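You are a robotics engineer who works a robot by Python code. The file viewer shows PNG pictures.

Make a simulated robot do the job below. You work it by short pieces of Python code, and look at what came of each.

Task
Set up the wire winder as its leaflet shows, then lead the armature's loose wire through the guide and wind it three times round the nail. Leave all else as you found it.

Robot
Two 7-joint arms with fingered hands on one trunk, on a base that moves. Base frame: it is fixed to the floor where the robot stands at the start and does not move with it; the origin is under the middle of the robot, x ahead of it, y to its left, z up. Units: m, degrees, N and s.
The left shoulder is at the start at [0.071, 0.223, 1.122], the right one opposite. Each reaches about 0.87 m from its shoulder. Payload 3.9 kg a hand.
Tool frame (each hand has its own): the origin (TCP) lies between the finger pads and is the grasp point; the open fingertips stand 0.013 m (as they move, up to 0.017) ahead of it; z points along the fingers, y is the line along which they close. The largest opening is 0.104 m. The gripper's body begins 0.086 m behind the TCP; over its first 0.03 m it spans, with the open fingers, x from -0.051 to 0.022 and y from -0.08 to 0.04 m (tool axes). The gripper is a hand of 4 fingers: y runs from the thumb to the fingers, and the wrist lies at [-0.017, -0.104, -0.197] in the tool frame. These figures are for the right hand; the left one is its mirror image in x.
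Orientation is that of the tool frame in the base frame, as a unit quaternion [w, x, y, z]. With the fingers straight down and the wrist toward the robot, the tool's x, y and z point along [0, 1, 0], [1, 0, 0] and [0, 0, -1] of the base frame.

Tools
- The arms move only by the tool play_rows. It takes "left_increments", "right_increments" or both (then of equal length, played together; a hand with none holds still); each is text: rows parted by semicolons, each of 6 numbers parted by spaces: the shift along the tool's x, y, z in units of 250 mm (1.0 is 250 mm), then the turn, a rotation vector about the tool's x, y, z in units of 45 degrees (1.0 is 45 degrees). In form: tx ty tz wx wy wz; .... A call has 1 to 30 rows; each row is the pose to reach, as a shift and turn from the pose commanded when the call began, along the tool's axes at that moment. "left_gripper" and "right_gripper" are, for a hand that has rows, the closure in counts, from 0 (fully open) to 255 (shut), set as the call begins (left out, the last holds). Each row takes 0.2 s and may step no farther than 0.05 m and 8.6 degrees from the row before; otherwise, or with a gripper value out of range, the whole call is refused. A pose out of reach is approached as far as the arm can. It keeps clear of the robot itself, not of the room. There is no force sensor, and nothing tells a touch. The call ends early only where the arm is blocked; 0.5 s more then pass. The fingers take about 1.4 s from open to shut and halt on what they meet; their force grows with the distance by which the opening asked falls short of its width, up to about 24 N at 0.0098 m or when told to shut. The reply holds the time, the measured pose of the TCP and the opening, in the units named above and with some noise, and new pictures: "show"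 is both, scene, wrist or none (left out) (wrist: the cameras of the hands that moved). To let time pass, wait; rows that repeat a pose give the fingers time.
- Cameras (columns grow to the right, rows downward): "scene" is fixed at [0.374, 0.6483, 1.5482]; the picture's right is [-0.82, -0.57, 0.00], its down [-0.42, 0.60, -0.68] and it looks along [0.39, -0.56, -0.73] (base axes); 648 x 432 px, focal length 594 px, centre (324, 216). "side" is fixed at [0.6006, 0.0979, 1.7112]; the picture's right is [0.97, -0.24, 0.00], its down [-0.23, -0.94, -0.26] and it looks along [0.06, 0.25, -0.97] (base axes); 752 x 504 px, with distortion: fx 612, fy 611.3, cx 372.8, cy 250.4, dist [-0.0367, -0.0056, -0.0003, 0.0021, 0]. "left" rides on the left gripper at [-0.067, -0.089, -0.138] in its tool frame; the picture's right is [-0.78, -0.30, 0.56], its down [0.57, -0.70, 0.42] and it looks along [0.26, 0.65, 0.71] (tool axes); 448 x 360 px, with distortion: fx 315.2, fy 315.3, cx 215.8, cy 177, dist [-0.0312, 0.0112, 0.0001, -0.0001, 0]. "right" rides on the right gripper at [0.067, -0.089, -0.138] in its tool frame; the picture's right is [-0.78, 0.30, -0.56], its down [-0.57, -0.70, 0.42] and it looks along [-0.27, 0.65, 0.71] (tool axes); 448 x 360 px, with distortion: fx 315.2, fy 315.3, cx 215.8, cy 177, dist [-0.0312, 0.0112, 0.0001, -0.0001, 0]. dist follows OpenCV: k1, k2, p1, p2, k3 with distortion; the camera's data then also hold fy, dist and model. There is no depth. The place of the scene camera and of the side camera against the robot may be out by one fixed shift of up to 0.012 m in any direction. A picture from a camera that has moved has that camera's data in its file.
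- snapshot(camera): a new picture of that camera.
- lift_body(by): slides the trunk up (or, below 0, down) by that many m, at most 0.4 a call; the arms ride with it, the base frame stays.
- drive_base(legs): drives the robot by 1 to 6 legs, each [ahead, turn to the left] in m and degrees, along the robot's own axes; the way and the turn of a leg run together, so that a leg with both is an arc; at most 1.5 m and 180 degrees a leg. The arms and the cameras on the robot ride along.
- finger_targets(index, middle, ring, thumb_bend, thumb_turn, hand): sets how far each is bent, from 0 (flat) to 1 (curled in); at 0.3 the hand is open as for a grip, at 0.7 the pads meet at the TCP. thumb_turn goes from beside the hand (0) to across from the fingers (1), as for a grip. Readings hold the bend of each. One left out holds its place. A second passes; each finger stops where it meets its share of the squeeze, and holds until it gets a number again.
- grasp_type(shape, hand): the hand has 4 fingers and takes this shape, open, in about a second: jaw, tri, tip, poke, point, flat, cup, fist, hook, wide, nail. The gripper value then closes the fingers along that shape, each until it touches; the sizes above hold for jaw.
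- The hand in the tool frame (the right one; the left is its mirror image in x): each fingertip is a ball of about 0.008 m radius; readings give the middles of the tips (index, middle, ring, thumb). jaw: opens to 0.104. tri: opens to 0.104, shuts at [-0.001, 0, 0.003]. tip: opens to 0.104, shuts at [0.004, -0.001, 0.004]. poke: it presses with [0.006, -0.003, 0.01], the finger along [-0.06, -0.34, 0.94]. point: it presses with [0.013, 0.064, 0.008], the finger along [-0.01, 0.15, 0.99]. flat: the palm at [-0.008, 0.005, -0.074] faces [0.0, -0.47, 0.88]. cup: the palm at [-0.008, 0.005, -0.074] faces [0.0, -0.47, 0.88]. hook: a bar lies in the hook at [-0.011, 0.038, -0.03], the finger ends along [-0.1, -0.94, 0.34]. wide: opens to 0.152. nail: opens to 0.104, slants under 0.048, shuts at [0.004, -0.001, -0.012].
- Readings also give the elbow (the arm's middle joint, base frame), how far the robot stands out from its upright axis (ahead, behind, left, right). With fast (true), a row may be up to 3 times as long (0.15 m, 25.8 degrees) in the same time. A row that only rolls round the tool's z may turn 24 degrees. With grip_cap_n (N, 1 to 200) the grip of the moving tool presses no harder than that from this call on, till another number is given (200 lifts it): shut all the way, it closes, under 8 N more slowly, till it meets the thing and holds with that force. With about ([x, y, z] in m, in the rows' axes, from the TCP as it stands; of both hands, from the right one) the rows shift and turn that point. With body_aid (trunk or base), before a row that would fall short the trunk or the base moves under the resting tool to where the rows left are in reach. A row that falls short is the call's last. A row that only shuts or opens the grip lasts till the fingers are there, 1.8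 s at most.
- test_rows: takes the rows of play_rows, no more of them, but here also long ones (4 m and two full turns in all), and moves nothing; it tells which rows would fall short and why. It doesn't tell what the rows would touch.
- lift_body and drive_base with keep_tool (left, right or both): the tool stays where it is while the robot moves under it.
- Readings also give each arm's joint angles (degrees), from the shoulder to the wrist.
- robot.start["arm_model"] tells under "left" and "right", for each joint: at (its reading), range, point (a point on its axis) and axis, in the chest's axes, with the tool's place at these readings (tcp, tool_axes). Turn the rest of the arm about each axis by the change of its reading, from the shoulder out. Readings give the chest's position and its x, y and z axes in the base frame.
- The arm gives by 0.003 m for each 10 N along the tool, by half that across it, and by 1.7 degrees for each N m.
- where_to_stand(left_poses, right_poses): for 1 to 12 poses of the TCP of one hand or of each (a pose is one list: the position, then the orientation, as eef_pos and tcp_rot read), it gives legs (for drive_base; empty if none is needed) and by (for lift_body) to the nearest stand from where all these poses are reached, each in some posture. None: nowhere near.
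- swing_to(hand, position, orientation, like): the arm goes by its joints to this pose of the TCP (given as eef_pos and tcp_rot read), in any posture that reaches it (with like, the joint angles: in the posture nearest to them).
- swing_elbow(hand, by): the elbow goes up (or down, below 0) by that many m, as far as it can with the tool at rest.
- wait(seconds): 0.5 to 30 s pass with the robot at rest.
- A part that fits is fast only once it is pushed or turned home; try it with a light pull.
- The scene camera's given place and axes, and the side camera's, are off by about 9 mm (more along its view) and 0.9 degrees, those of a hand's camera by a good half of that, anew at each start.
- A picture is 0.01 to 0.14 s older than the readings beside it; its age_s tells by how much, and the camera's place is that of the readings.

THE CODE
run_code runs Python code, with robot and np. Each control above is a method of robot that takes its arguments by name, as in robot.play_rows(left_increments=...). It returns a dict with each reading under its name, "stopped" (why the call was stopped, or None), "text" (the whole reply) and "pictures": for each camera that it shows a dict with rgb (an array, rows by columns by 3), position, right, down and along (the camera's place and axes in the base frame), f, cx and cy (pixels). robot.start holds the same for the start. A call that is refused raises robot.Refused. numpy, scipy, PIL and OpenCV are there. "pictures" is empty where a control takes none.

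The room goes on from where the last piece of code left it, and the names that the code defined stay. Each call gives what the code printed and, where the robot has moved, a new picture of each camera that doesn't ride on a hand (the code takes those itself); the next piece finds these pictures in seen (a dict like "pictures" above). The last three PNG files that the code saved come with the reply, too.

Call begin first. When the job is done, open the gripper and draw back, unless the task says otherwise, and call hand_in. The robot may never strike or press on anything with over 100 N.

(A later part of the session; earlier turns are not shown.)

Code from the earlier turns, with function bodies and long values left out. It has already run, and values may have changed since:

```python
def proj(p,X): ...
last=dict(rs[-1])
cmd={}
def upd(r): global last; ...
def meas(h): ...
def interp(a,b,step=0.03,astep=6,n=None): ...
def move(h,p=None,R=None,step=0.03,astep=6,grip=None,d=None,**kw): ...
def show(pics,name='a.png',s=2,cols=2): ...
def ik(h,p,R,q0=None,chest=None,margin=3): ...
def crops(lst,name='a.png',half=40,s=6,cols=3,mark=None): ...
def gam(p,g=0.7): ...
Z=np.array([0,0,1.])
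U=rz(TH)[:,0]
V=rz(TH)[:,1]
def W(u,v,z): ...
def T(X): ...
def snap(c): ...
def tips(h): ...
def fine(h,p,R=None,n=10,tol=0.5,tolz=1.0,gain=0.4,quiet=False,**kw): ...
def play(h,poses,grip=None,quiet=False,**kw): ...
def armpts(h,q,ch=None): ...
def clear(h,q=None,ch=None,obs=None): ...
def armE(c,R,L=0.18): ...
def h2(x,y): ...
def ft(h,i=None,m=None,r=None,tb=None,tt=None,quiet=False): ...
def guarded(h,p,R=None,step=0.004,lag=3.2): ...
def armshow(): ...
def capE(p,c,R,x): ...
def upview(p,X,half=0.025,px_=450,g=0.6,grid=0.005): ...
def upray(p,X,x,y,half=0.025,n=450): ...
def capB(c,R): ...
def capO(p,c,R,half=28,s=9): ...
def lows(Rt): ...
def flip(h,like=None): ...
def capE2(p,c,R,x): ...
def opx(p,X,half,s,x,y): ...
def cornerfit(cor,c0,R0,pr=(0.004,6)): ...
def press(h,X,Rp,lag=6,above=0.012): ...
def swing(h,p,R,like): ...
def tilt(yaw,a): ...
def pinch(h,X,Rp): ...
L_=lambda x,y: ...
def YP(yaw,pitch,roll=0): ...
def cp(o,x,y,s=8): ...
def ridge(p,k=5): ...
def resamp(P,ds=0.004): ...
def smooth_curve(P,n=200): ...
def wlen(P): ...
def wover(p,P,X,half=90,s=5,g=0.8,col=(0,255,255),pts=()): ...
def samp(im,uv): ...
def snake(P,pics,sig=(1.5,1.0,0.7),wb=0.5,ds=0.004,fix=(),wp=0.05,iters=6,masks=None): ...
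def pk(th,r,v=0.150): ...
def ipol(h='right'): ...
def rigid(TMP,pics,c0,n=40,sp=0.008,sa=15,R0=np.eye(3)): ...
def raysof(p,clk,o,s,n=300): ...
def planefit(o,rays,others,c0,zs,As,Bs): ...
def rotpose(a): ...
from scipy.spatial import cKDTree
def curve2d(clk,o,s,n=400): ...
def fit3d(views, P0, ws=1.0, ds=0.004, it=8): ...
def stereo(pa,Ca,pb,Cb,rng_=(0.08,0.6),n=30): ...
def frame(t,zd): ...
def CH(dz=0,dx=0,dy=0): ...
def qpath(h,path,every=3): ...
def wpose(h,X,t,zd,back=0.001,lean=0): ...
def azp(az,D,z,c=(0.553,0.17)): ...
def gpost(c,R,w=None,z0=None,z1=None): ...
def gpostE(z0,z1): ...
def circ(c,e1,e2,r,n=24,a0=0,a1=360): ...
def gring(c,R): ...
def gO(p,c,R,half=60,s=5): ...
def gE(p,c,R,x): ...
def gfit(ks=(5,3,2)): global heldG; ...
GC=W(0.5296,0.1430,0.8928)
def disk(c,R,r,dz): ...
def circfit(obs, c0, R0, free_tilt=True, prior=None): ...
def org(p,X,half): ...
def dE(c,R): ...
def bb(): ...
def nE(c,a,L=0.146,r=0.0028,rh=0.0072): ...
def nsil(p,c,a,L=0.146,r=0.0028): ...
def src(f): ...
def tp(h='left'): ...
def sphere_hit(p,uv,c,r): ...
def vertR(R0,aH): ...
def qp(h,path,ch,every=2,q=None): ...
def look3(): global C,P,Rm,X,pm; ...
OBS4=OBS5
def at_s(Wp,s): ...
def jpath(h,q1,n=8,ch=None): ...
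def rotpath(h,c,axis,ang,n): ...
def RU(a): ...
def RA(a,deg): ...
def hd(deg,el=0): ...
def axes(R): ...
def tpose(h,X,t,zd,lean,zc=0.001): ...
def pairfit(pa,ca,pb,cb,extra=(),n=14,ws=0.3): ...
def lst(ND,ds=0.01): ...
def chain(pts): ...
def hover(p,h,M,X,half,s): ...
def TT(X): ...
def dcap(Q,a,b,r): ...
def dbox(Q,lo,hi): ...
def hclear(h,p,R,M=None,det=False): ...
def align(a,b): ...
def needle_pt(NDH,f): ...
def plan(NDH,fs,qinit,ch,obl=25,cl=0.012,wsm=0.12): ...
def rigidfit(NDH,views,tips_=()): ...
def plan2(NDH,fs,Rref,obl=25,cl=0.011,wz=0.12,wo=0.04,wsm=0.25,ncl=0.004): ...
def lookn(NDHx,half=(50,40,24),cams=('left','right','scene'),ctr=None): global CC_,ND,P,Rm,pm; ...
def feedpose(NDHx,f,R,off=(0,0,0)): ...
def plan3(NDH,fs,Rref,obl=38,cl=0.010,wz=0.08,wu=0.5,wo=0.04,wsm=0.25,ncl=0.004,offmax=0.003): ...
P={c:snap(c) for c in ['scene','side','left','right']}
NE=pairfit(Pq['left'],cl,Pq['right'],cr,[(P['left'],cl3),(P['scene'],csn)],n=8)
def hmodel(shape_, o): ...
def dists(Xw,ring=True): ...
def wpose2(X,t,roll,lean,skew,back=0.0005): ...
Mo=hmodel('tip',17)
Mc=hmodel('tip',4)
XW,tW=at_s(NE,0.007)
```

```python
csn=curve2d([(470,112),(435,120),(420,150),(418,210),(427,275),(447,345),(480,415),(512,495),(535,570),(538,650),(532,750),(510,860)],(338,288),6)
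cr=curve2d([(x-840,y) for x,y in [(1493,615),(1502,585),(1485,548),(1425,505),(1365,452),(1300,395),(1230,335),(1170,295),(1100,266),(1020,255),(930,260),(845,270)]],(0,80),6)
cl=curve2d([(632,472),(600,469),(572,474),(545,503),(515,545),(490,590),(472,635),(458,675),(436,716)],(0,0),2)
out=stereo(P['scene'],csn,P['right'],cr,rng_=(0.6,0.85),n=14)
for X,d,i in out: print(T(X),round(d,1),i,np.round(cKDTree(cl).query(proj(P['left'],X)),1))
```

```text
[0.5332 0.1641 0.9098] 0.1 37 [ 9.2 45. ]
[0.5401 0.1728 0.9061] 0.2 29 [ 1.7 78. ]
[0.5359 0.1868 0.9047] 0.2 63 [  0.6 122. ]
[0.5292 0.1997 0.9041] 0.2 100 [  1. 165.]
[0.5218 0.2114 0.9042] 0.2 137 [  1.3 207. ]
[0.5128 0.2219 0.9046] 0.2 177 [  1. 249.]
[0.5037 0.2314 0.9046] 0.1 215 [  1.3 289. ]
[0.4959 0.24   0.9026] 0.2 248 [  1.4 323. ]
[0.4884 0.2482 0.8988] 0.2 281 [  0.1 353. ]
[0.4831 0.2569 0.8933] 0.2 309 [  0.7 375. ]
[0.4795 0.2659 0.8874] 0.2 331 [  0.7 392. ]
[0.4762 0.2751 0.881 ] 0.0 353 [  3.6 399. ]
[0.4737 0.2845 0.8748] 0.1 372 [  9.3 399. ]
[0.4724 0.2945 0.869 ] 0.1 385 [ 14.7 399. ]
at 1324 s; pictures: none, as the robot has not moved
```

```python
RL=resamp(np.array([o[0] for o in out[1:]]+[W(0.468,0.33,0.85),W(0.462,0.40,0.83)]),0.004); RL=np.vstack([resamp(np.array([NE[-1],W(0.534,0.152,0.896),W(0.539,0.163,0.903),RL[0]]),0.004),RL])
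def hmodel2(o,om=55):
    k=o-4; km=om-4
    idx=chain([((-7-k*0.1,4.5+k,3.6),8),((-9-k*0.05,19+k*0.85,-11+k*0.0),9),((-12,38+k*0.45,-33-k*0.1),11),((-14,33,-78),13)])
    mid=chain([((11,om,4),8),((11,19+km*0.85,-14),9),((11,38+km*0.45,-40),11),((10,35,-80),13)])
    ring=chain([((34,om,0),8),((34,19+km*0.85,-17),9),((34,38+km*0.45,-42),11),((33,30,-82),13)])
    th=chain([((0,-3-k,3),8.5),((0,-12-k*0.85,-18),10),((0,-30-k*0.55,-45),14),((-3,-45-k*0.2,-75),22),((0,-55,-100),28)])
    return np.array(idx+mid+ring+th+chain([((10,0,-100),38),((12,-35,-125),40),((15,-70,-150),42)])+chain([((-67,-89,-138),26),((-10,-80,-165),12)]))/1000
def wclear(p,R,M,Wr): 
    C=p+M[:,:3]@R.T; return (cKDTree(Wr).query(C)[0]-M[:,3]).min()
Mo=hmodel2(17); Mc=hmodel2(6)
PC=np.array([-0.0035,-0.0003,0.0028]); res=[]
for yaw in (-55,-65,-75,-85,-95):
    for pit in (0,10,20,30):
        for ln in (-10,0,10):
            R=RA(V,-ln)@YP(yaw,pit); p=XW-R@PC; a=hclear('left',p,R,Mo,det=True); b=hclear('left',p,R,Mc,det=True); w=round(wclear(p,R,Mo,RL)*1000); tt=R.T@tW
            m=min(min(a.values()),min(b.values()),w)
            if m>=3: print(yaw,pit,ln,a,min(b.values()),'leg',w,'skew',round(np.degrees(np.arctan2(-tt[1],-tt[0]))),'lean',round(np.degrees(np.arcsin(tt[2]))))
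```

```text
-55 10 10 {'arm': 5, 'post': 24, 'nail': 3, 'plate': 24, 'guide': 8} 3 leg 21 skew 46 lean 22
-55 20 0 {'arm': 3, 'post': 27, 'nail': 13, 'plate': 23, 'guide': 6} 3 leg 19 skew 52 lean 24
-55 20 10 {'arm': 10, 'post': 31, 'nail': 4, 'plate': 23, 'guide': 8} 4 leg 20 skew 49 lean 14
-55 30 0 {'arm': 7, 'post': 32, 'nail': 15, 'plate': 21, 'guide': 6} 6 leg 17 skew 54 lean 16
-55 30 10 {'arm': 16, 'post': 36, 'nail': 8, 'plate': 21, 'guide': 8} 6 leg 19 skew 50 lean 7
-65 0 0 {'arm': 7, 'post': 9, 'nail': 8, 'plate': 20, 'guide': 10} 6 leg 22 skew 34 lean 39
-65 10 -10 {'arm': 3, 'post': 12, 'nail': 26, 'plate': 23, 'guide': 10} 3 leg 19 skew 43 lean 42
-65 10 0 {'arm': 8, 'post': 14, 'nail': 13, 'plate': 23, 'guide': 10} 6 leg 24 skew 40 lean 33
-65 20 -10 {'arm': 4, 'post': 18, 'nail': 25, 'plate': 24, 'guide': 7} 4 leg 15 skew 49 lean 35
-65 20 0 {'arm': 9, 'post': 20, 'nail': 13, 'plate': 24, 'guide': 10} 5 leg 19 skew 44 lean 26
-65 20 10 {'arm': 15, 'post': 25, 'nail': 4, 'plate': 24, 'guide': 10} 4 leg 22 skew 40 lean 17
-65 30 -10 {'arm': 5, 'post': 25, 'nail': 27, 'plate': 22, 'guide': 5} 4 leg 6 skew 53 lean 27
-65 30 0 {'arm': 11, 'post': 27, 'nail': 17, 'plate': 22, 'guide': 9} 5 leg 9 skew 47 lean 19
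-65 30 10 {'arm': 20, 'post': 30, 'nail': 7, 'plate': 23, 'guide': 9} 5 leg 12 skew 42 lean 10
-75 0 -10 {'arm': 9, 'post': 3, 'nail': 23, 'plate': 19, 'guide': 10} 3 leg 15 skew 26 lean 48
-75 0 0 {'arm': 15, 'post': 9, 'nail': 8, 'plate': 19, 'guide': 10} 5 leg 19 skew 24 lean 39
-75 10 -10 {'arm': 12, 'post': 9, 'nail': 24, 'plate': 22, 'guide': 10} 5 leg 12 skew 35 lean 43
-75 10 0 {'arm': 18, 'post': 13, 'nail': 11, 'plate': 21, 'guide': 10} 5 leg 18 skew 31 lean 34
-75 20 -10 {'arm': 14, 'post': 13, 'nail': 24, 'plate': 24, 'guide': 10} 5 leg 5 skew 41 lean 37
-75 20 0 {'arm': 18, 'post': 18, 'nail': 12, 'plate': 23, 'guide': 9} 5 leg 9 skew 36 lean 29
-75 20 10 {'arm': 23, 'post': 23, 'nail': 3, 'plate': 23, 'guide': 8} 3 leg 13 skew 31 lean 19
-85 0 0 {'arm': 25, 'post': 17, 'nail': 7, 'plate': 17, 'guide': 7} 3 leg 16 skew 14 lean 39
-85 10 -10 {'arm': 20, 'post': 10, 'nail': 20, 'plate': 20, 'guide': 8} 3 leg 4 skew 26 lean 45
-85 10 0 {'arm': 26, 'post': 19, 'nail': 9, 'plate': 19, 'guide': 7} 4 leg 11 skew 21 lean 36
at 1324 s; pictures: none, as the robot has not moved
```

```python
move('left',d=Z*0.02+V*0.02,step=0.02)
def tp4(h='left'): return (np.array(last[h+'_fingertips'])*1000).round(1).tolist(), last[h+'_bend']
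for b in (0.63,0.69,0.71,0.73,0.76):
    ft('left',b,0.33,0.33,b,1.0,quiet=True); print(b,tp4())
Pa=snap('right'); Pb=snap('left')
ft('left',0.63,0.33,0.33,0.63,1.0,quiet=True); print(tp4())
pm,Rm=meas('left')
show([hover(Pa,'left',hmodel2(6),pm+Z*0.03,70,5),hover(snap('right'),'left',hmodel2(17),pm+Z*0.03,70,5)],'a.png',1,2)
```

```text
left uvz [0.5424 0.21   1.005 ] err mm [-0.1  0.   1.9] deg [-0.2  0.  -0.3] w 0.0193
0.63 ([[-8.3, 17.4, 4.0], [11.2, 30.0, 6.7], [29.8, -5.3, -48.4], [0.4, -18.1, 3.1]], [0.63, 0.51, 0.91, 0.63, 1.0])
0.69 ([[-8.5, 10.9, 3.4], [11.2, 42.3, 6.2], [30.6, -2.4, -40.0], [0.3, -7.9, 1.1]], [0.68, 0.42, 0.87, 0.69, 1.0])
0.71 ([[-6.4, 6.8, 3.5], [11.2, 54.8, 4.9], [29.8, -0.4, -32.8], [0.3, -7.2, 2.6]], [0.71, 0.34, 0.82, 0.73, 1.0])
0.73 ([[-7.8, 5.4, 2.9], [11.5, 56.2, 4.5], [29.7, 6.5, -25.5], [-1.2, -5.3, 2.0]], [0.71, 0.33, 0.78, 0.72, 1.0])
0.76 ([[-7.1, 7.3, 2.0], [11.5, 56.2, 4.5], [31.5, 13.0, -18.0], [-1.1, -2.2, 1.4]], [0.71, 0.33, 0.73, 0.74, 1.0])
([[-7.4, 17.5, 4.5], [11.5, 56.2, 4.5], [31.3, 22.4, -12.8], [-0.6, -17.3, 1.9]], [0.63, 0.33, 0.67, 0.63, 1.0])
at 1332 s; pictures: scene, side, a.png
```

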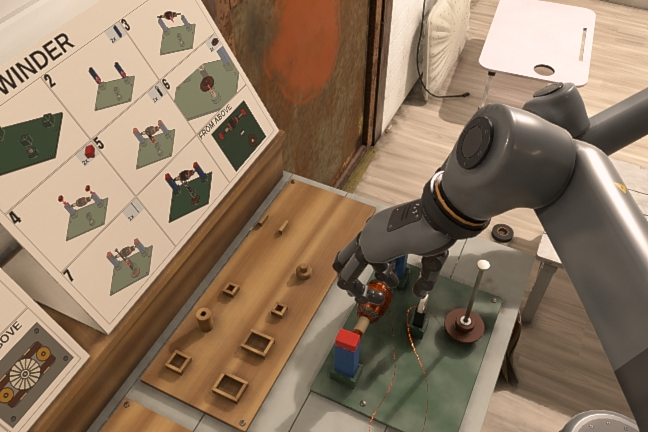

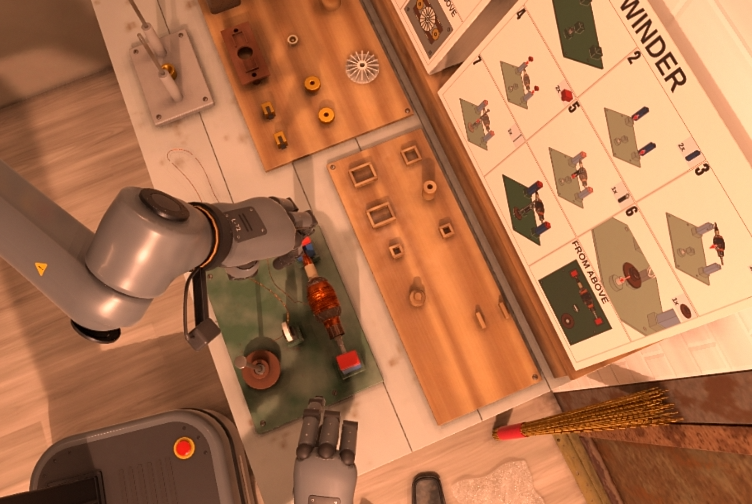

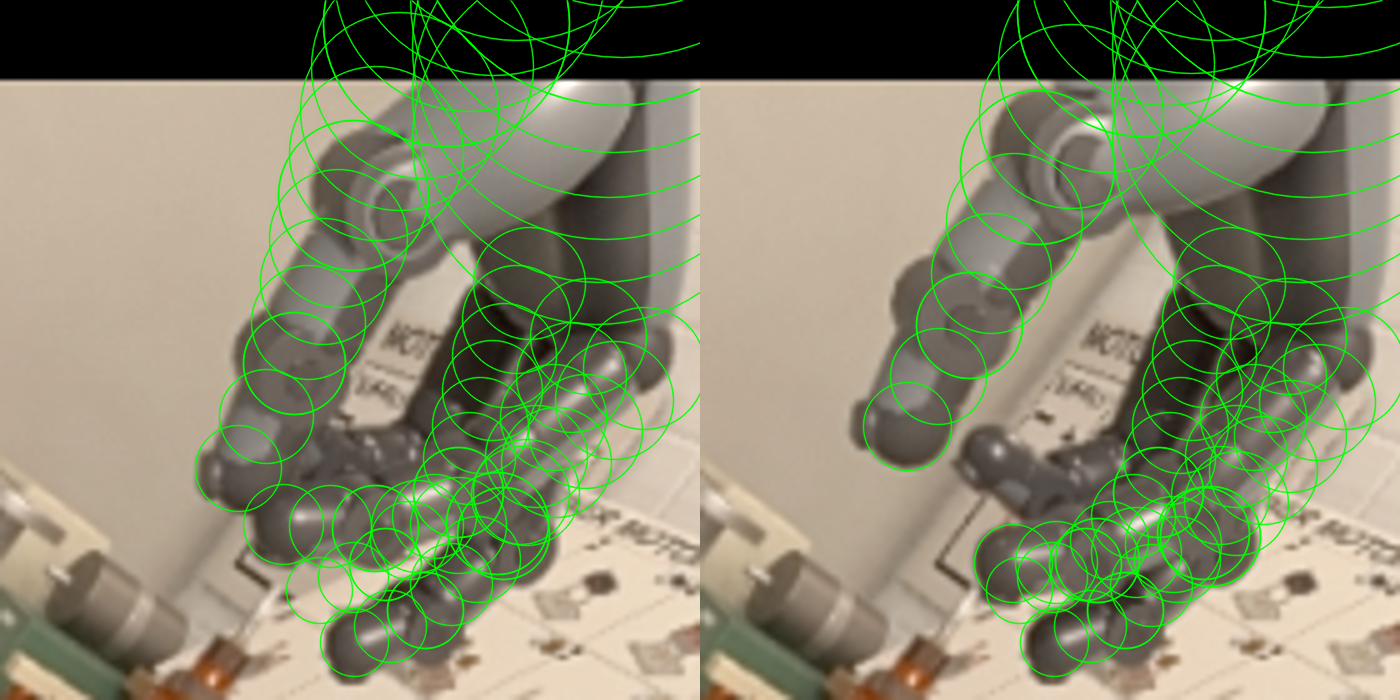

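```python
play('left',[cmd['left']],quiet=True,grip_cap_n=20); print(tp4())
ft('left',0.63,0.33,0.33,0.63,1.0,quiet=True); print(tp4())
ft('left',0.63,0.33,0.33,0.63,1.0,quiet=True); print(tp4())
PC=np.array([-0.004,0.0003,0.0018])
Rg=YP(-72,20); pg=XW-Rg@PC; Mo=hmodel2(17.5)
pre=pg-Rg[:,2]*0.10+V*0.005
pl=interp(cmd['left'],(W(0.52,0.21,1.02),YP(-35,8)),astep=5); pl+=interp(pl[-1],(pre,Rg),astep=5); n1=len(pl); pl+=interp(pl[-1],(pg,Rg),step=0.01)
for dz in (0,0.07): qp('left',pl,CH(dz),3)
print([round(hclear('left',p,R,Mo)*1000) for p,R in pl]); print([round(wclear(p,R,Mo,RL)*1000) for p,R in pl])
```

```text
([[-7.4, 17.5, 4.5], [11.5, 56.2, 4.5], [32.9, 32.4, -8.7], [-0.6, -17.3, 1.9]], [0.63, 0.33, 0.54, 0.62, 1.0])
([[-7.4, 17.5, 4.5], [11.5, 56.2, 4.5], [33.3, 43.3, -2.1], [-0.9, -18.7, 1.4]], [0.63, 0.33, 0.43, 0.54, 1.0])
([[-7.4, 17.5, 4.5], [11.5, 56.2, 4.5], [33.5, 55.1, 0.4], [-0.1, -17.5, 2.9]], [0.63, 0.33, 0.34, 0.65, 1.0])
0 [ 17.  72. -36. 127.  39. -76.  67.] 0.0 0.148
3 [  9.  79. -31. 130.  39. -60.  58.] 0.0 0.152
6 [  0.  86. -26. 132.  40. -43.  49.] 0.0 0.161
9 [ -6.  95. -24. 132.  44. -24.  39.] 0.0 0.174
12 [  7.  98. -39. 129.  72. -11.   5.] 0.0 0.169
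15 [ -1.  85. -22. 121. 114. -27. -49.] 0.0 0.165
18 [  0.  75. -21. 113. 119. -38. -65.] 0.0 0.142
21 [  3.  71. -25. 111. 116. -38. -66.] 0.0 0.118
24 [  5.  67. -28. 107. 113. -37. -67.] 0.0 0.095
27 [  7.  63. -31. 104. 111. -37. -68.] 0.0 0.074
28 [  7.  62. -32. 102. 111. -36. -69.] 0.0 0.067
0 [ 15.  67. -42. 120.  30. -70.  68.] 0.0 0.148
3 [  9.  73. -40. 123.  28. -55.  60.] 0.0 0.152
6 [  4.  79. -39. 124.  28. -38.  52.] 0.0 0.161
9 [  1.  86. -40. 124.  29. -21.  43.] 0.0 0.174
12 [ 17.  89. -61. 119.  38.  -3.  28.] 0.0 0.169
15 [ 39.  87. -89. 108.  24.  18.  35.] 0.0 0.165
18 [ 42.  81. -95.  99.  18.  29.  36.] 0.0 0.142
21 [ 40.  76. -94.  95.  19.  28.  33.] 0.0 0.118
24 [ 39.  71. -94.  90.  21.  28.  32.] 0.0 0.095
27 [ 38.  66. -94.  85.  22.  28.  30.] 0.0 0.074
28 [ 37.  65. -94.  83.  22.  28.  30.] 0.0 0.067
[64, 68, 72, 76, 80, 84, 88, 91, 89, 88, 80, 72, 65, 57, 50, 43, 36, 29, 25, 21, 18, 14, 13, 13, 12, 12, 10, 10, 10]
[89, 91, 92, 94, 96, 97, 98, 99, 101, 102, 95, 87, 80, 74, 67, 61, 55, 50, 44, 38, 33, 29, 27, 26, 23, 19, 17, 14, 11]
at 1335 s; pictures: scene, side
```

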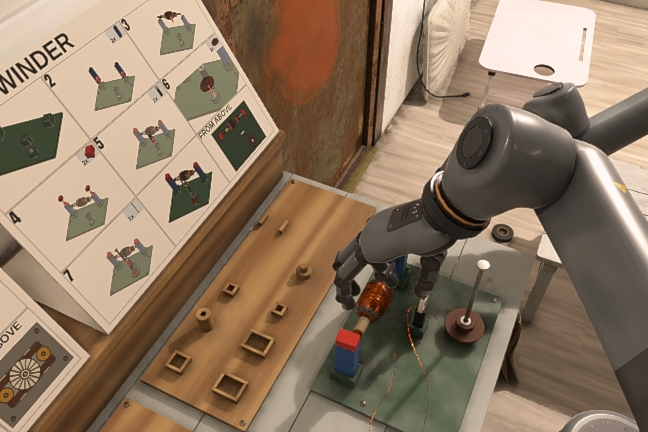

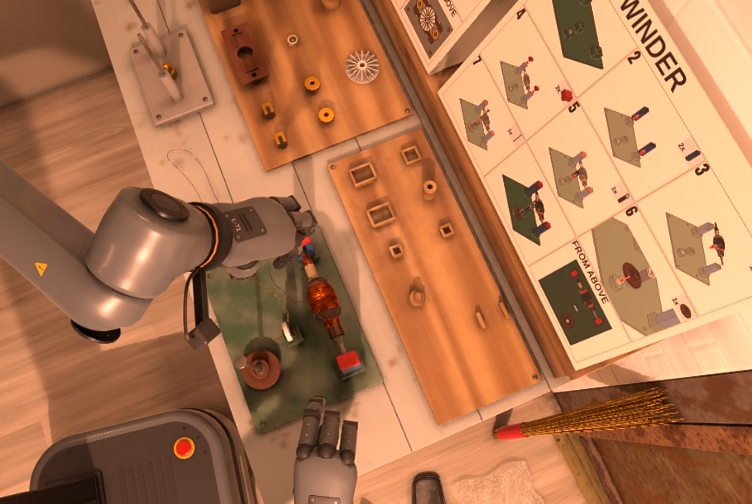

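```python
move('right',d=-V*0.02-U*0.02)
upd(robot.lift_body(by=0.07,keep_tool='both')); print(last['stopped'],last['chest position'])
pl=interp(cmd['left'],(W(0.52,0.21,1.02),YP(-35,8)),astep=5); pl+=interp(pl[-1],(pre,Rg),astep=5)
play('left',pl); print(last['left_joint angles'],tp4())
play('left',interp(cmd['left'],(pg-Rg[:,2]*0.035,Rg),step=0.01)); print(last['left_joint angles'])
def lookw(Wp,X,half=(50,40,24),cams=('left','right','scene'),pts=()):
    global P
    P={c:snap(c) for c in ['scene','side','left','right']}
    show([wover(P[c],Wp,X,half=h,s=300/h,pts=pts) for c,h in zip(cams,half)],'a.png',1,3)
lookw(NE,XW,pts=[GC])
```

```text
right uvz [ 0.5199 -0.0012  0.9422] err mm [0.5 2.4 0.6] deg [-0.2  0.1 -0.1] w 0.0287
None [0.0004, 0.0012, 1.3832]
left uvz [0.4999 0.1813 0.9659] err mm [-1.3 -0.1  2.5] deg [-0.3 -0.2 -0.6] w 0.0205
[52.0, 83.2, -106.3, 102.1, 25.7, 29.6, 30.1] ([[-7.4, 17.5, 4.5], [11.5, 56.2, 4.5], [34.4, 55.4, 0.1], [-0.1, -17.5, 2.9]], [0.63, 0.33, 0.33, 0.65, 1.0])
left uvz [0.5091 0.1551 0.9042] err mm [ 1.1 -0.2  1.9] deg [-0.3 -0.2 -0.4] w 0.0205
[45.9, 71.7, -102.6, 92.5, 30.1, 28.3, 24.8]
origin (198, 200) s 6.0; origin (35, 170) s 7.5; origin (412, 294) s 12.5;
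at 1344 s; pictures: scene, side, a.png
```

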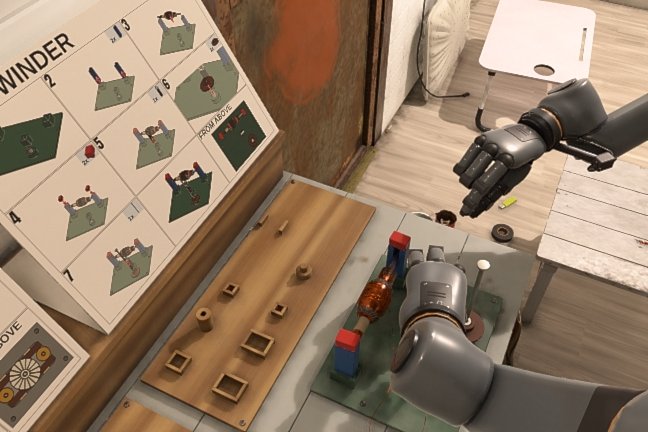

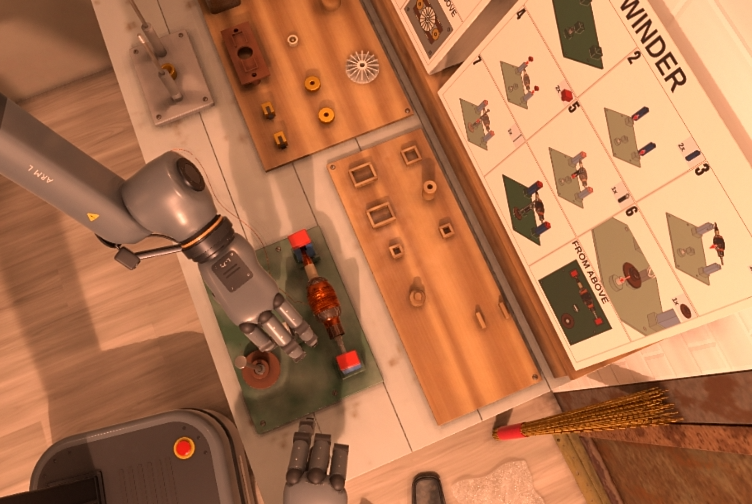

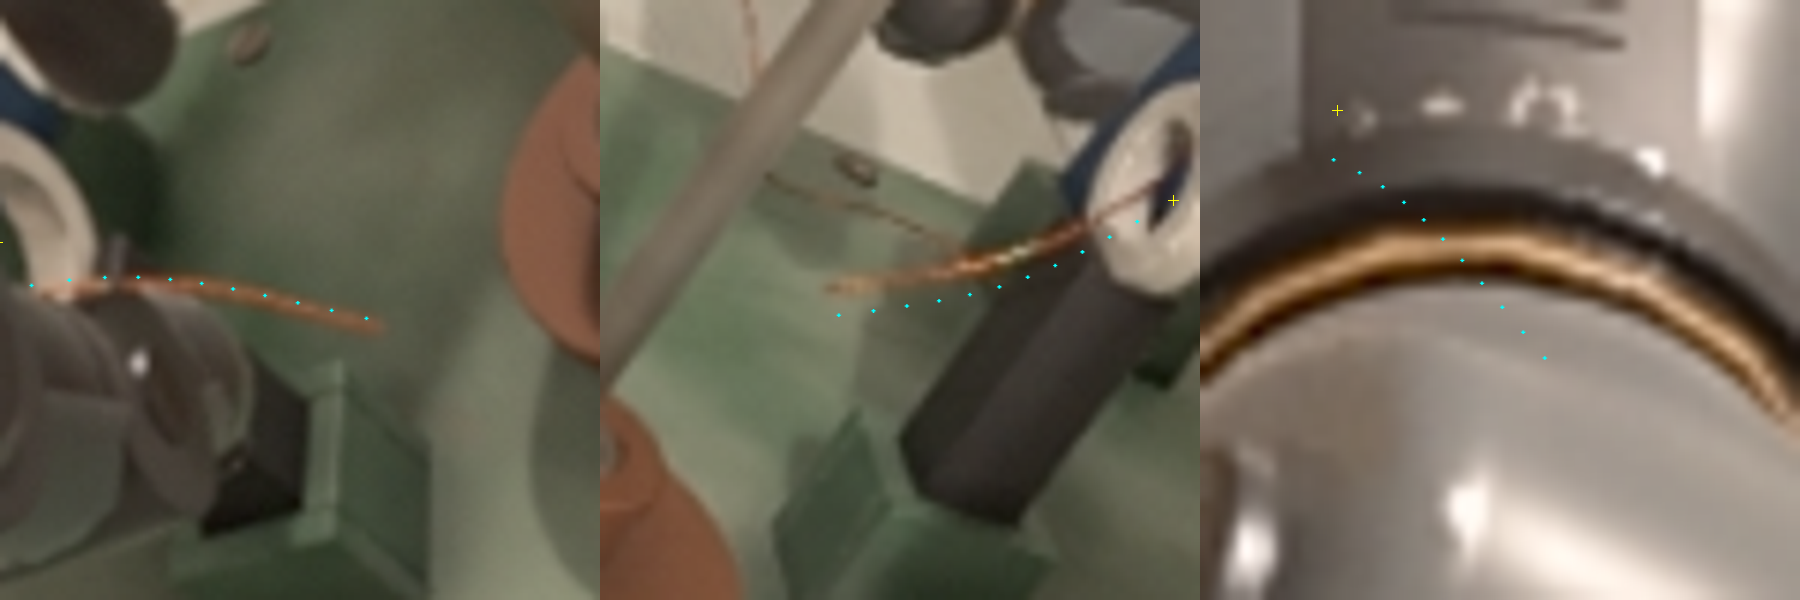

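```python
play('left',interp(cmd['left'],(pg-Rg[:,2]*0.008-Z*0.0015,Rg),step=0.006))
fine('left',pg,Rg,n=5,step=0.004)
lookw(NE,XW,half=(50,40,30),cams=('left','right','side'),pts=[GC]+tips('left'))
pm,Rm=meas('left'); print(((NE-pm)@Rm*1000).round(1)[:6]); print(tp4())
```

```text
left uvz [0.5114 0.1466 0.8786] err mm [0.5 0.1 3.1] deg [-0.3 -0.2 -0.4] w 0.0205
left uvz [0.5111 0.1439 0.8693] off [-0.6  0.  -0.2] [ 0.21  0.3  -0.04] w 0.0205 it 4
origin (168, 184) s 6.0; origin (35, 171) s 7.5; origin (245, 310) s 10.0; [[-8.3 -3.3  4.9]
 [-5.7 -1.2  3.2]
 [-3.2  0.8  1.6]
 [-0.7  2.7 -0.1]
 [ 1.7  4.4 -1.9]
 [ 4.   6.  -3.8]]
([[-7.4, 17.5, 4.5], [11.5, 56.2, 4.5], [34.4, 55.4, 0.1], [-0.1, -17.5, 2.9]], [0.63, 0.33, 0.33, 0.65, 1.0])
at 1349 s; pictures: scene, side, a.png
```

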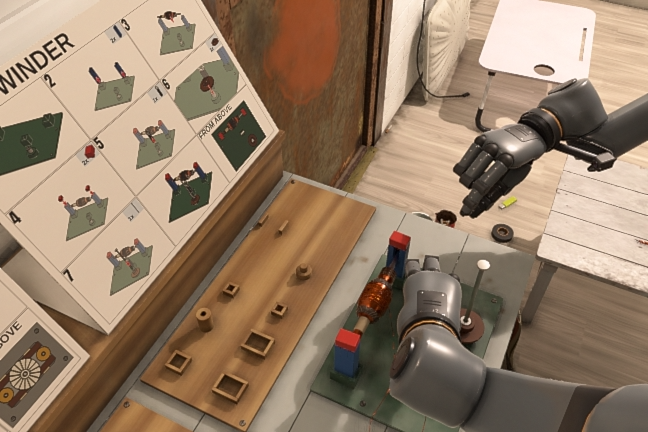

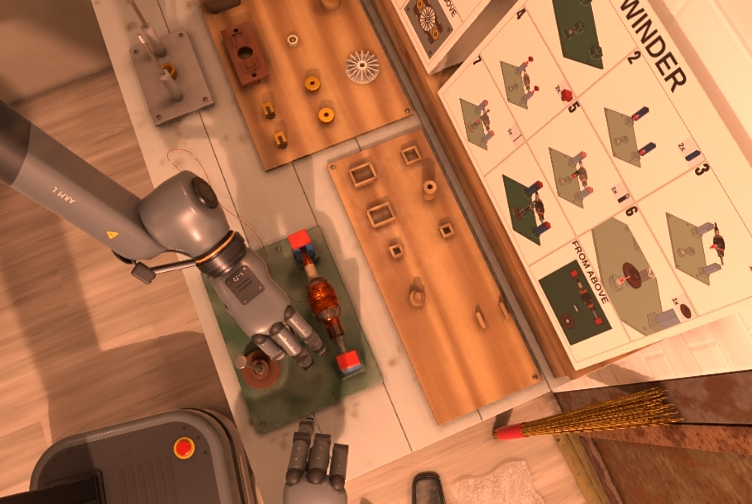

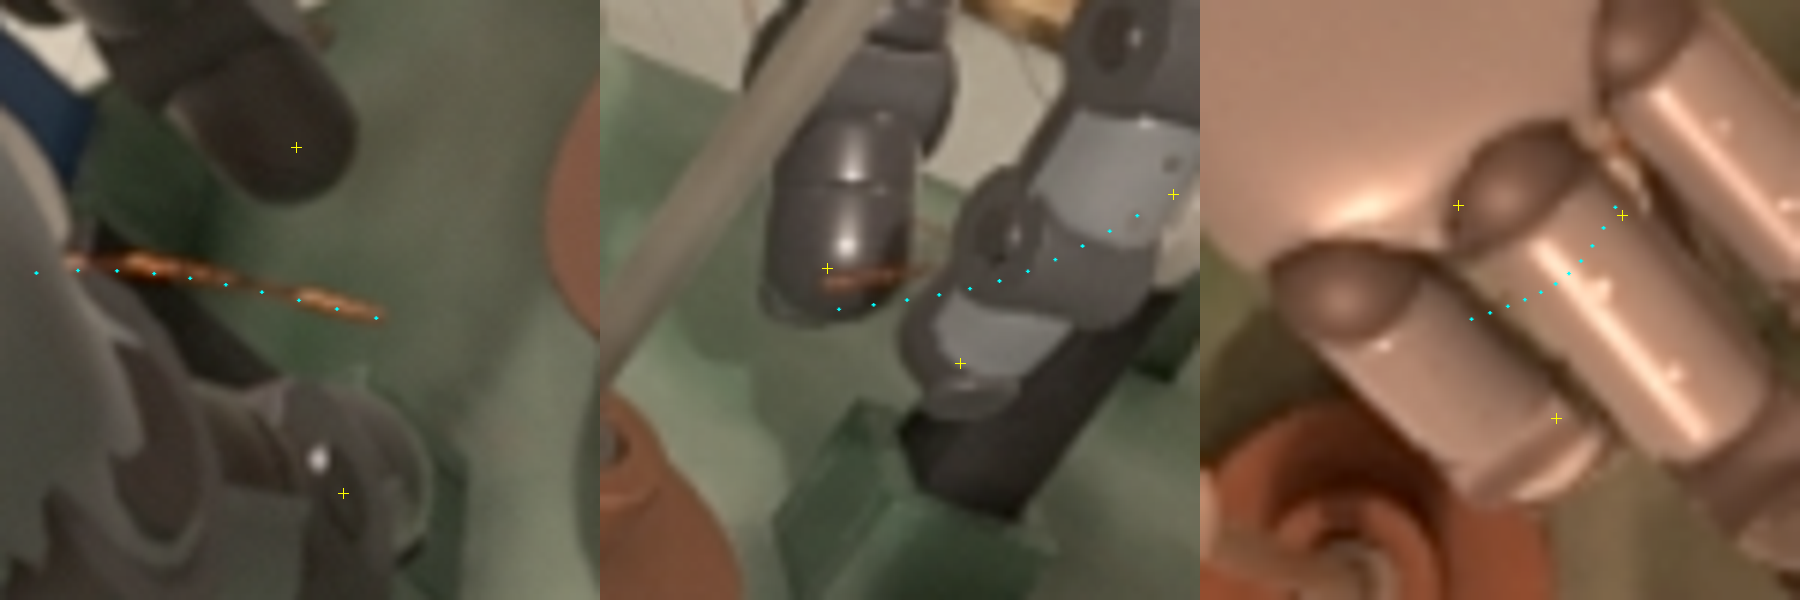

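```python
Mc=hmodel2(6)
def pp(u,v,z,yaw=-72,pit=20): R=YP(yaw,pit); return W(u,v,z)-R@PC,R
wps=[pp(0.499,0.147,0.871),pp(0.485,0.160,0.880,-72,24),pp(0.462,0.180,0.888,-75,28),pp(0.435,0.195,0.890,-80,28)]
pull=[]; cur=(pg,Rg)
for w in wps: pull+=interp(cur,w,step=0.007,astep=2); cur=w
for p,R in pull: print(T(p).round(3),hclear('left',p,R,Mc,det=True),round(wclear(p,R,Mc,RL)*1000))
qpath('left',pull,4)
```

```text
[0.507 0.146 0.871] {'arm': 18, 'post': 23, 'nail': 11, 'plate': 22, 'guide': 9} 14
[0.503 0.149 0.873] {'arm': 22, 'post': 28, 'nail': 10, 'plate': 21, 'guide': 14} 17
[0.499 0.152 0.875] {'arm': 25, 'post': 33, 'nail': 8, 'plate': 23, 'guide': 14} 18
[0.496 0.156 0.877] {'arm': 29, 'post': 39, 'nail': 7, 'plate': 25, 'guide': 9} 19
[0.492 0.159 0.879] {'arm': 32, 'post': 44, 'nail': 7, 'plate': 28, 'guide': 5} 20
[0.488 0.162 0.882] {'arm': 34, 'post': 50, 'nail': 9, 'plate': 31, 'guide': 2} 19
[0.484 0.166 0.883] {'arm': 38, 'post': 56, 'nail': 11, 'plate': 34, 'guide': -1} 17
[0.479 0.17  0.885] {'arm': 42, 'post': 63, 'nail': 15, 'plate': 38, 'guide': -1} 16
[0.475 0.174 0.886] {'arm': 46, 'post': 69, 'nail': 16, 'plate': 42, 'guide': 1} 17
[0.47  0.178 0.888] {'arm': 51, 'post': 76, 'nail': 14, 'plate': 45, 'guide': 5} 19
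[0.466 0.182 0.889] {'arm': 56, 'post': 82, 'nail': 13, 'plate': 49, 'guide': 10} 23
[0.46  0.185 0.89 ] {'arm': 62, 'post': 88, 'nail': 12, 'plate': 51, 'guide': 16} 28
[0.455 0.188 0.89 ] {'arm': 68, 'post': 94, 'nail': 13, 'plate': 52, 'guide': 22} 32
[0.449 0.191 0.891] {'arm': 74, 'post': 100, 'nail': 15, 'plate': 52, 'guide': 28} 38
[0.444 0.194 0.891] {'arm': 80, 'post': 106, 'nail': 19, 'plate': 53, 'guide': 34} 42
[0.439 0.197 0.891] {'arm': 86, 'post': 111, 'nail': 23, 'plate': 53, 'guide': 40} 45
0 [  42.   66. -101.   87.   32.   28.   22.] 0.0 0.072
4 [ 39.  69. -99.  89.  32.  32.  20.] 0.0 0.089
8 [  38.   72. -100.   89.   31.   38.   18.] 0.0 0.107
12 [  37.   73. -102.   89.   28.   44.   18.] 0.0 0.104
15 [  38.   75. -104.   89.   25.   46.   18.] 0.0 0.095
at 1349 s; pictures: none, as the robot has not moved
```

```python
pos=[(0.502,0.145,0.870),(0.495,0.150,0.875),(0.488,0.156,0.881),(0.480,0.163,0.887),(0.470,0.171,0.891),(0.458,0.180,0.893),(0.445,0.188,0.893),(0.430,0.195,0.893)]
prev=(-72,20); wps=[]
for ps in pos:
    best=None
    for yaw in np.arange(prev[0]-6,prev[0]+7,2):
        for pit in np.arange(prev[1]-4,min(prev[1]+7,38),2):
            p,R=pp(*ps,yaw,pit); m=min(hclear('left',p,R,Mc),wclear(p,R,Mc,RL)+0.006,0.016)-0.00005*(abs(yaw-prev[0])+abs(pit-prev[1]))
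            if best is None or m>best[0]: best=(m,yaw,pit)
    prev=best[1:]; wps.append(pp(*ps,*prev)); print(ps,prev,hclear('left',*wps[-1],Mc,det=True),round(wclear(*wps[-1],Mc,RL)*1000))
pull=[]; cur=(pg,Rg)
for w in wps: pull+=interp(cur,w,step=0.008,astep=3.5); cur=w
print(len(pull),[round(hclear('left',p,R,Mc)*1000) for p,R in pull]); qpath('left',pull,4)
```

```text
(0.502, 0.145, 0.87) (np.int64(-66), np.int64(22)) {'arm': 15, 'post': 28, 'nail': 11, 'plate': 22, 'guide': 11} 19
(0.495, 0.15, 0.875) (np.int64(-64), np.int64(26)) {'arm': 22, 'post': 40, 'nail': 11, 'plate': 25, 'guide': 11} 23
(0.488, 0.156, 0.881) (np.int64(-70), np.int64(32)) {'arm': 33, 'post': 49, 'nail': 11, 'plate': 31, 'guide': 6} 17
(0.48, 0.163, 0.887) (np.int64(-76), np.int64(36)) {'arm': 46, 'post': 61, 'nail': 19, 'plate': 39, 'guide': 10} 14
(0.47, 0.171, 0.891) (np.int64(-76), np.int64(36)) {'arm': 55, 'post': 74, 'nail': 14, 'plate': 47, 'guide': 14} 22
(0.458, 0.18, 0.893) (np.int64(-72), np.int64(36)) {'arm': 64, 'post': 89, 'nail': 16, 'plate': 55, 'guide': 21} 32
(0.445, 0.188, 0.893) (np.int64(-72), np.int64(36)) {'arm': 76, 'post': 104, 'nail': 21, 'plate': 55, 'guide': 32} 42
(0.43, 0.195, 0.893) (np.int64(-72), np.int64(36)) {'arm': 90, 'post': 114, 'nail': 30, 'plate': 55, 'guide': 47} 55
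19 [8, 11, 12, 11, 9, 7, 6, 7, 8, 10, 11, 14, 14, 16, 18, 21, 23, 27, 30]
0 [ 39.  67. -97.  89.  35.  26.  19.] 0.0 0.075
4 [ 31.  68. -90.  90.  38.  32.  13.] 0.0 0.095
8 [ 34.  66. -96.  81.  31.  48.  18.] 0.0 0.093
12 [ 32.  70. -96.  84.  31.  51.  16.] 0.0 0.098
16 [ 28.  73. -95.  89.  33.  50.  12.] 0.0 0.088
18 [ 27.  74. -95.  90.  33.  51.  11.] 0.0 0.086
at 1349 s; pictures: none, as the robot has not moved
```

```python
play('left',[(cmd['left'][0]+Z*0.0004,cmd['left'][1])],quiet=True,grip_cap_n=6)
ft('left',0.69,None,None,0.69,None,quiet=True); print(tp4()); L=[snap('left')]
ft('left',0.745,None,None,0.745,None,quiet=True); print(tp4()); L.append(snap('left')); Rr=[snap('right')]
off=-Z*0.002
play('left',[(p+off,R) for p,R in pull[:6]]); L.append(snap('left')); Rr.append(snap('right')); print(tp4())
play('left',[(p+off,R) for p,R in pull[6:]]); L.append(snap('left')); Rr.append(snap('right')); print(tp4())
crops([(p,(215,232)) for p in L],'a.png',half=50,s=4,cols=4)
crops([(p,(70,175)) for p in Rr],'b.png',half=70,s=4,cols=3)
```

```text
([[-7.8, 11.2, 4.0], [11.5, 56.2, 4.5], [34.4, 55.4, 0.1], [-1.4, -7.2, 1.5]], [0.68, 0.33, 0.33, 0.69, 1.0])
([[-6.7, 7.4, 2.0], [11.5, 56.2, 4.5], [34.4, 55.4, 0.1], [-1.2, -3.8, 1.2]], [0.71, 0.33, 0.33, 0.73, 1.0])
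left uvz [0.4936 0.1567 0.8805] err mm [-0.   0.1  2.1] deg [-0.1 -0.2 -0.3] w 0.0001
([[-6.0, 5.4, 1.7], [11.5, 56.2, 4.5], [34.4, 55.4, 0.1], [-1.2, -3.8, 1.2]], [0.71, 0.33, 0.33, 0.73, 1.0])
left uvz [0.4322 0.197  0.8945] err mm [-1.2 -0.5  2.2] deg [ 0.1 -0.  -0.2] w 0.0001
([[-6.0, 5.4, 1.7], [11.5, 56.2, 4.5], [34.4, 55.4, 0.1], [-1.2, -3.8, 1.2]], [0.71, 0.33, 0.33, 0.73, 1.0])
crop origin 165 182; crop origin 165 182; crop origin 165 182; crop origin 165 182; 
crop origin 0 105; crop origin 0 105; crop origin 0 105;
at 1356 s; pictures: scene, side, a.png, b.png
```

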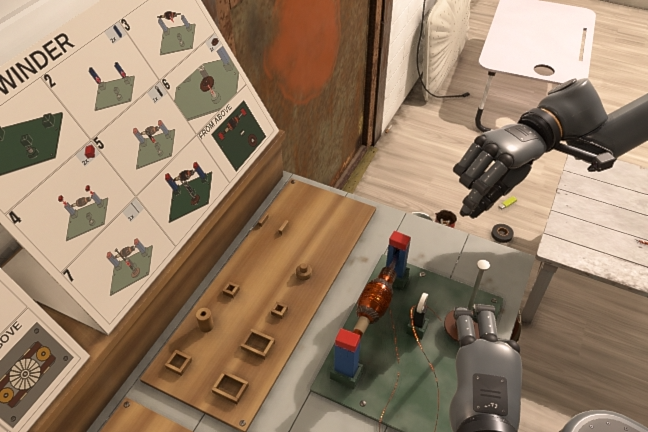

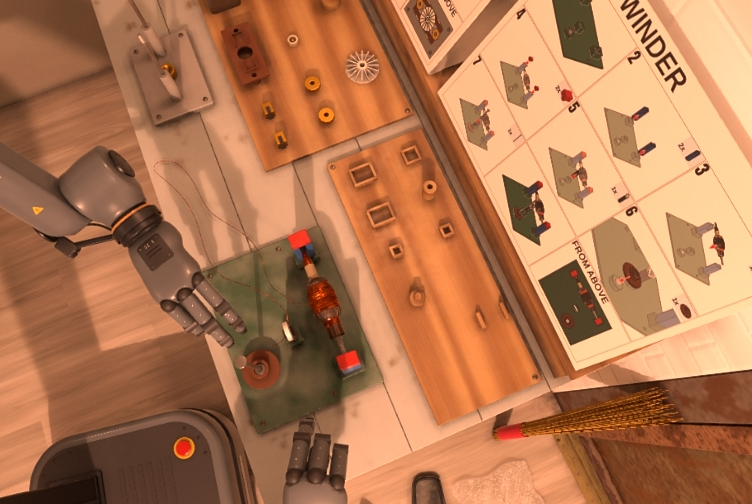

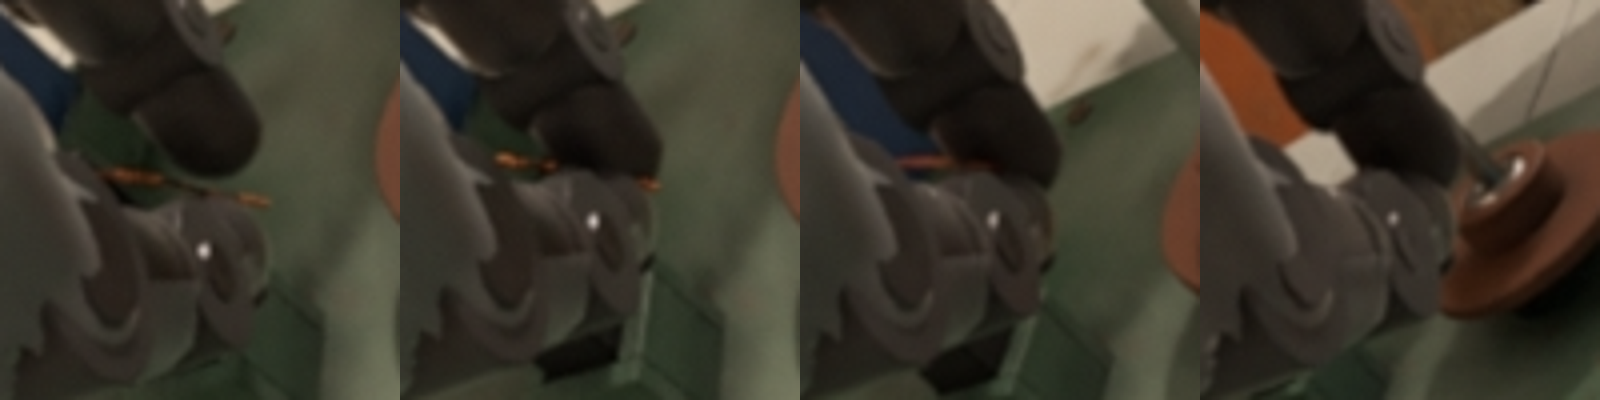

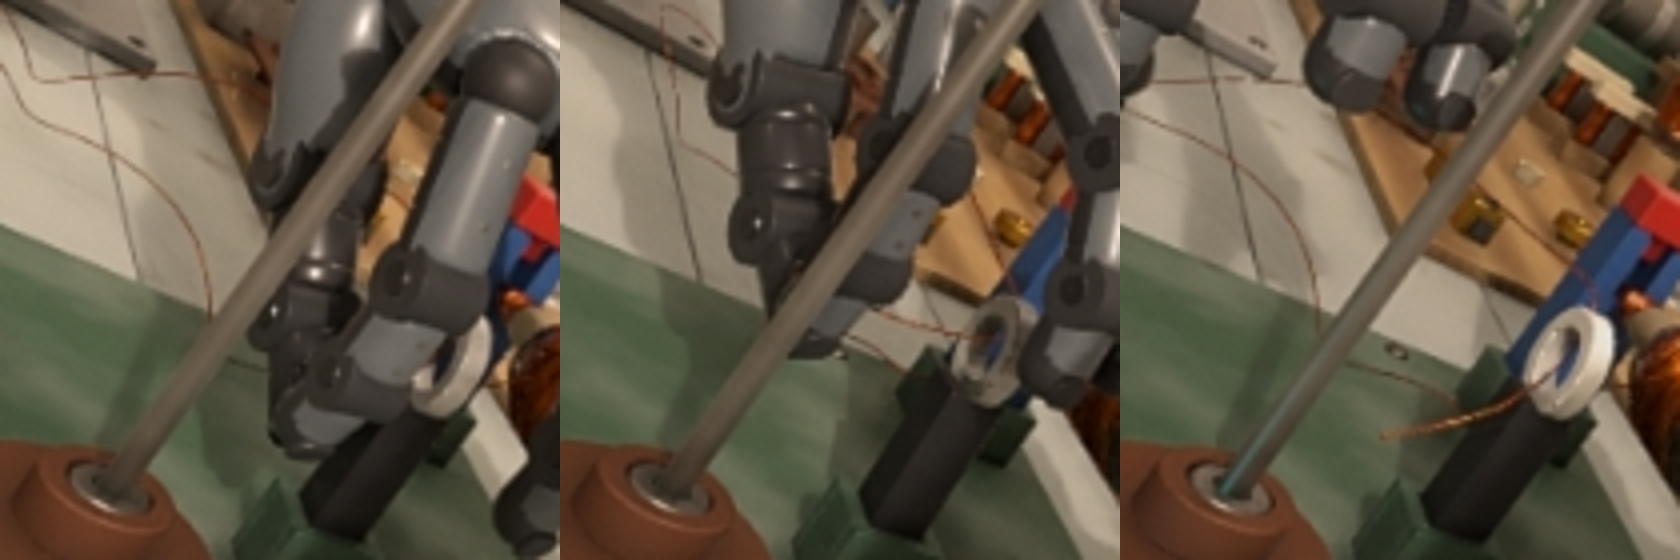

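```python
ft('left',0.63,None,None,0.63,None,quiet=True)
pl=interp(cmd['left'],(cmd['left'][0]+Z*0.04+V*0.015,YP(-72,28)),step=0.02); pl+=interp(pl[-1],(pg-Rg[:,2]*0.085,Rg),step=0.02); pl+=interp(pl[-1],(pg-Rg[:,2]*0.04,Rg),step=0.012)
print([round(hclear('left',p,R,Mo)*1000) for p,R in pl]); print([round(wclear(p,R,Mo,RL)*1000) for p,R in pl])
```

```text
[34, 34, 36, 25, 19, 19, 18, 19, 16, 13, 12, 11]
[56, 58, 59, 53, 48, 45, 43, 41, 35, 30, 28, 25]
at 1357 s; pictures: scene, side
```

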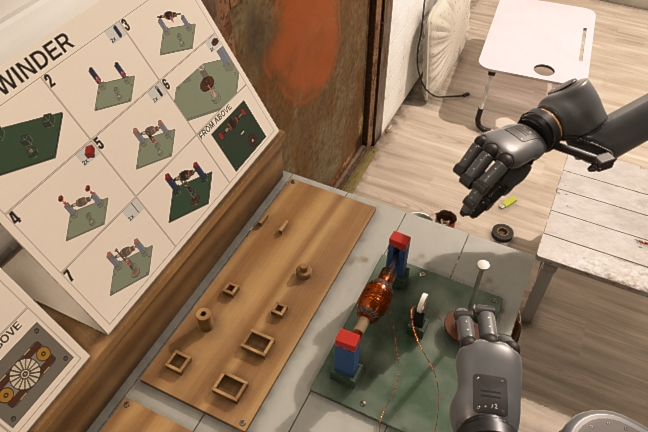

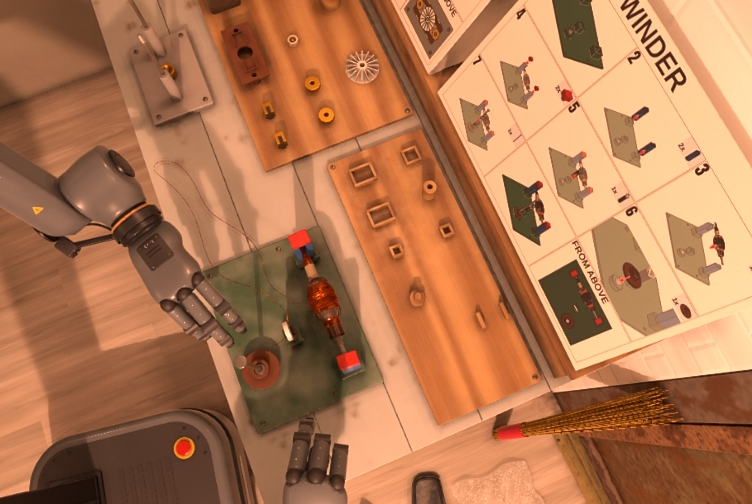

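```python
P0={c:snap(c) for c in ['scene','side','right']}
play('left',pl); print(tp4())
P={c:snap(c) for c in ['left','right']}
show([wover(P['left'],NE,XW,half=50,s=6,pts=[GC]),wover(P0['right'],NE,XW,half=40,s=7.5,pts=[GC]),wover(P0['scene'],NE,XW,half=24,s=12.5,pts=[GC])],'a.png',1,3)
```

```text
left uvz [0.5078 0.1565 0.9082] err mm [ 0.3 -0.4  1.2] deg [ 0.   0.  -0.3] w 0.0193
([[-8.5, 15.8, 3.7], [11.5, 56.2, 4.5], [34.4, 55.4, 0.1], [0.1, -16.6, 3.4]], [0.64, 0.33, 0.33, 0.52, 1.0])
origin (202, 202) s 6; origin (35, 171) s 7.5; origin (412, 294) s 12.5;
at 1360 s; pictures: scene, side, a.png
```

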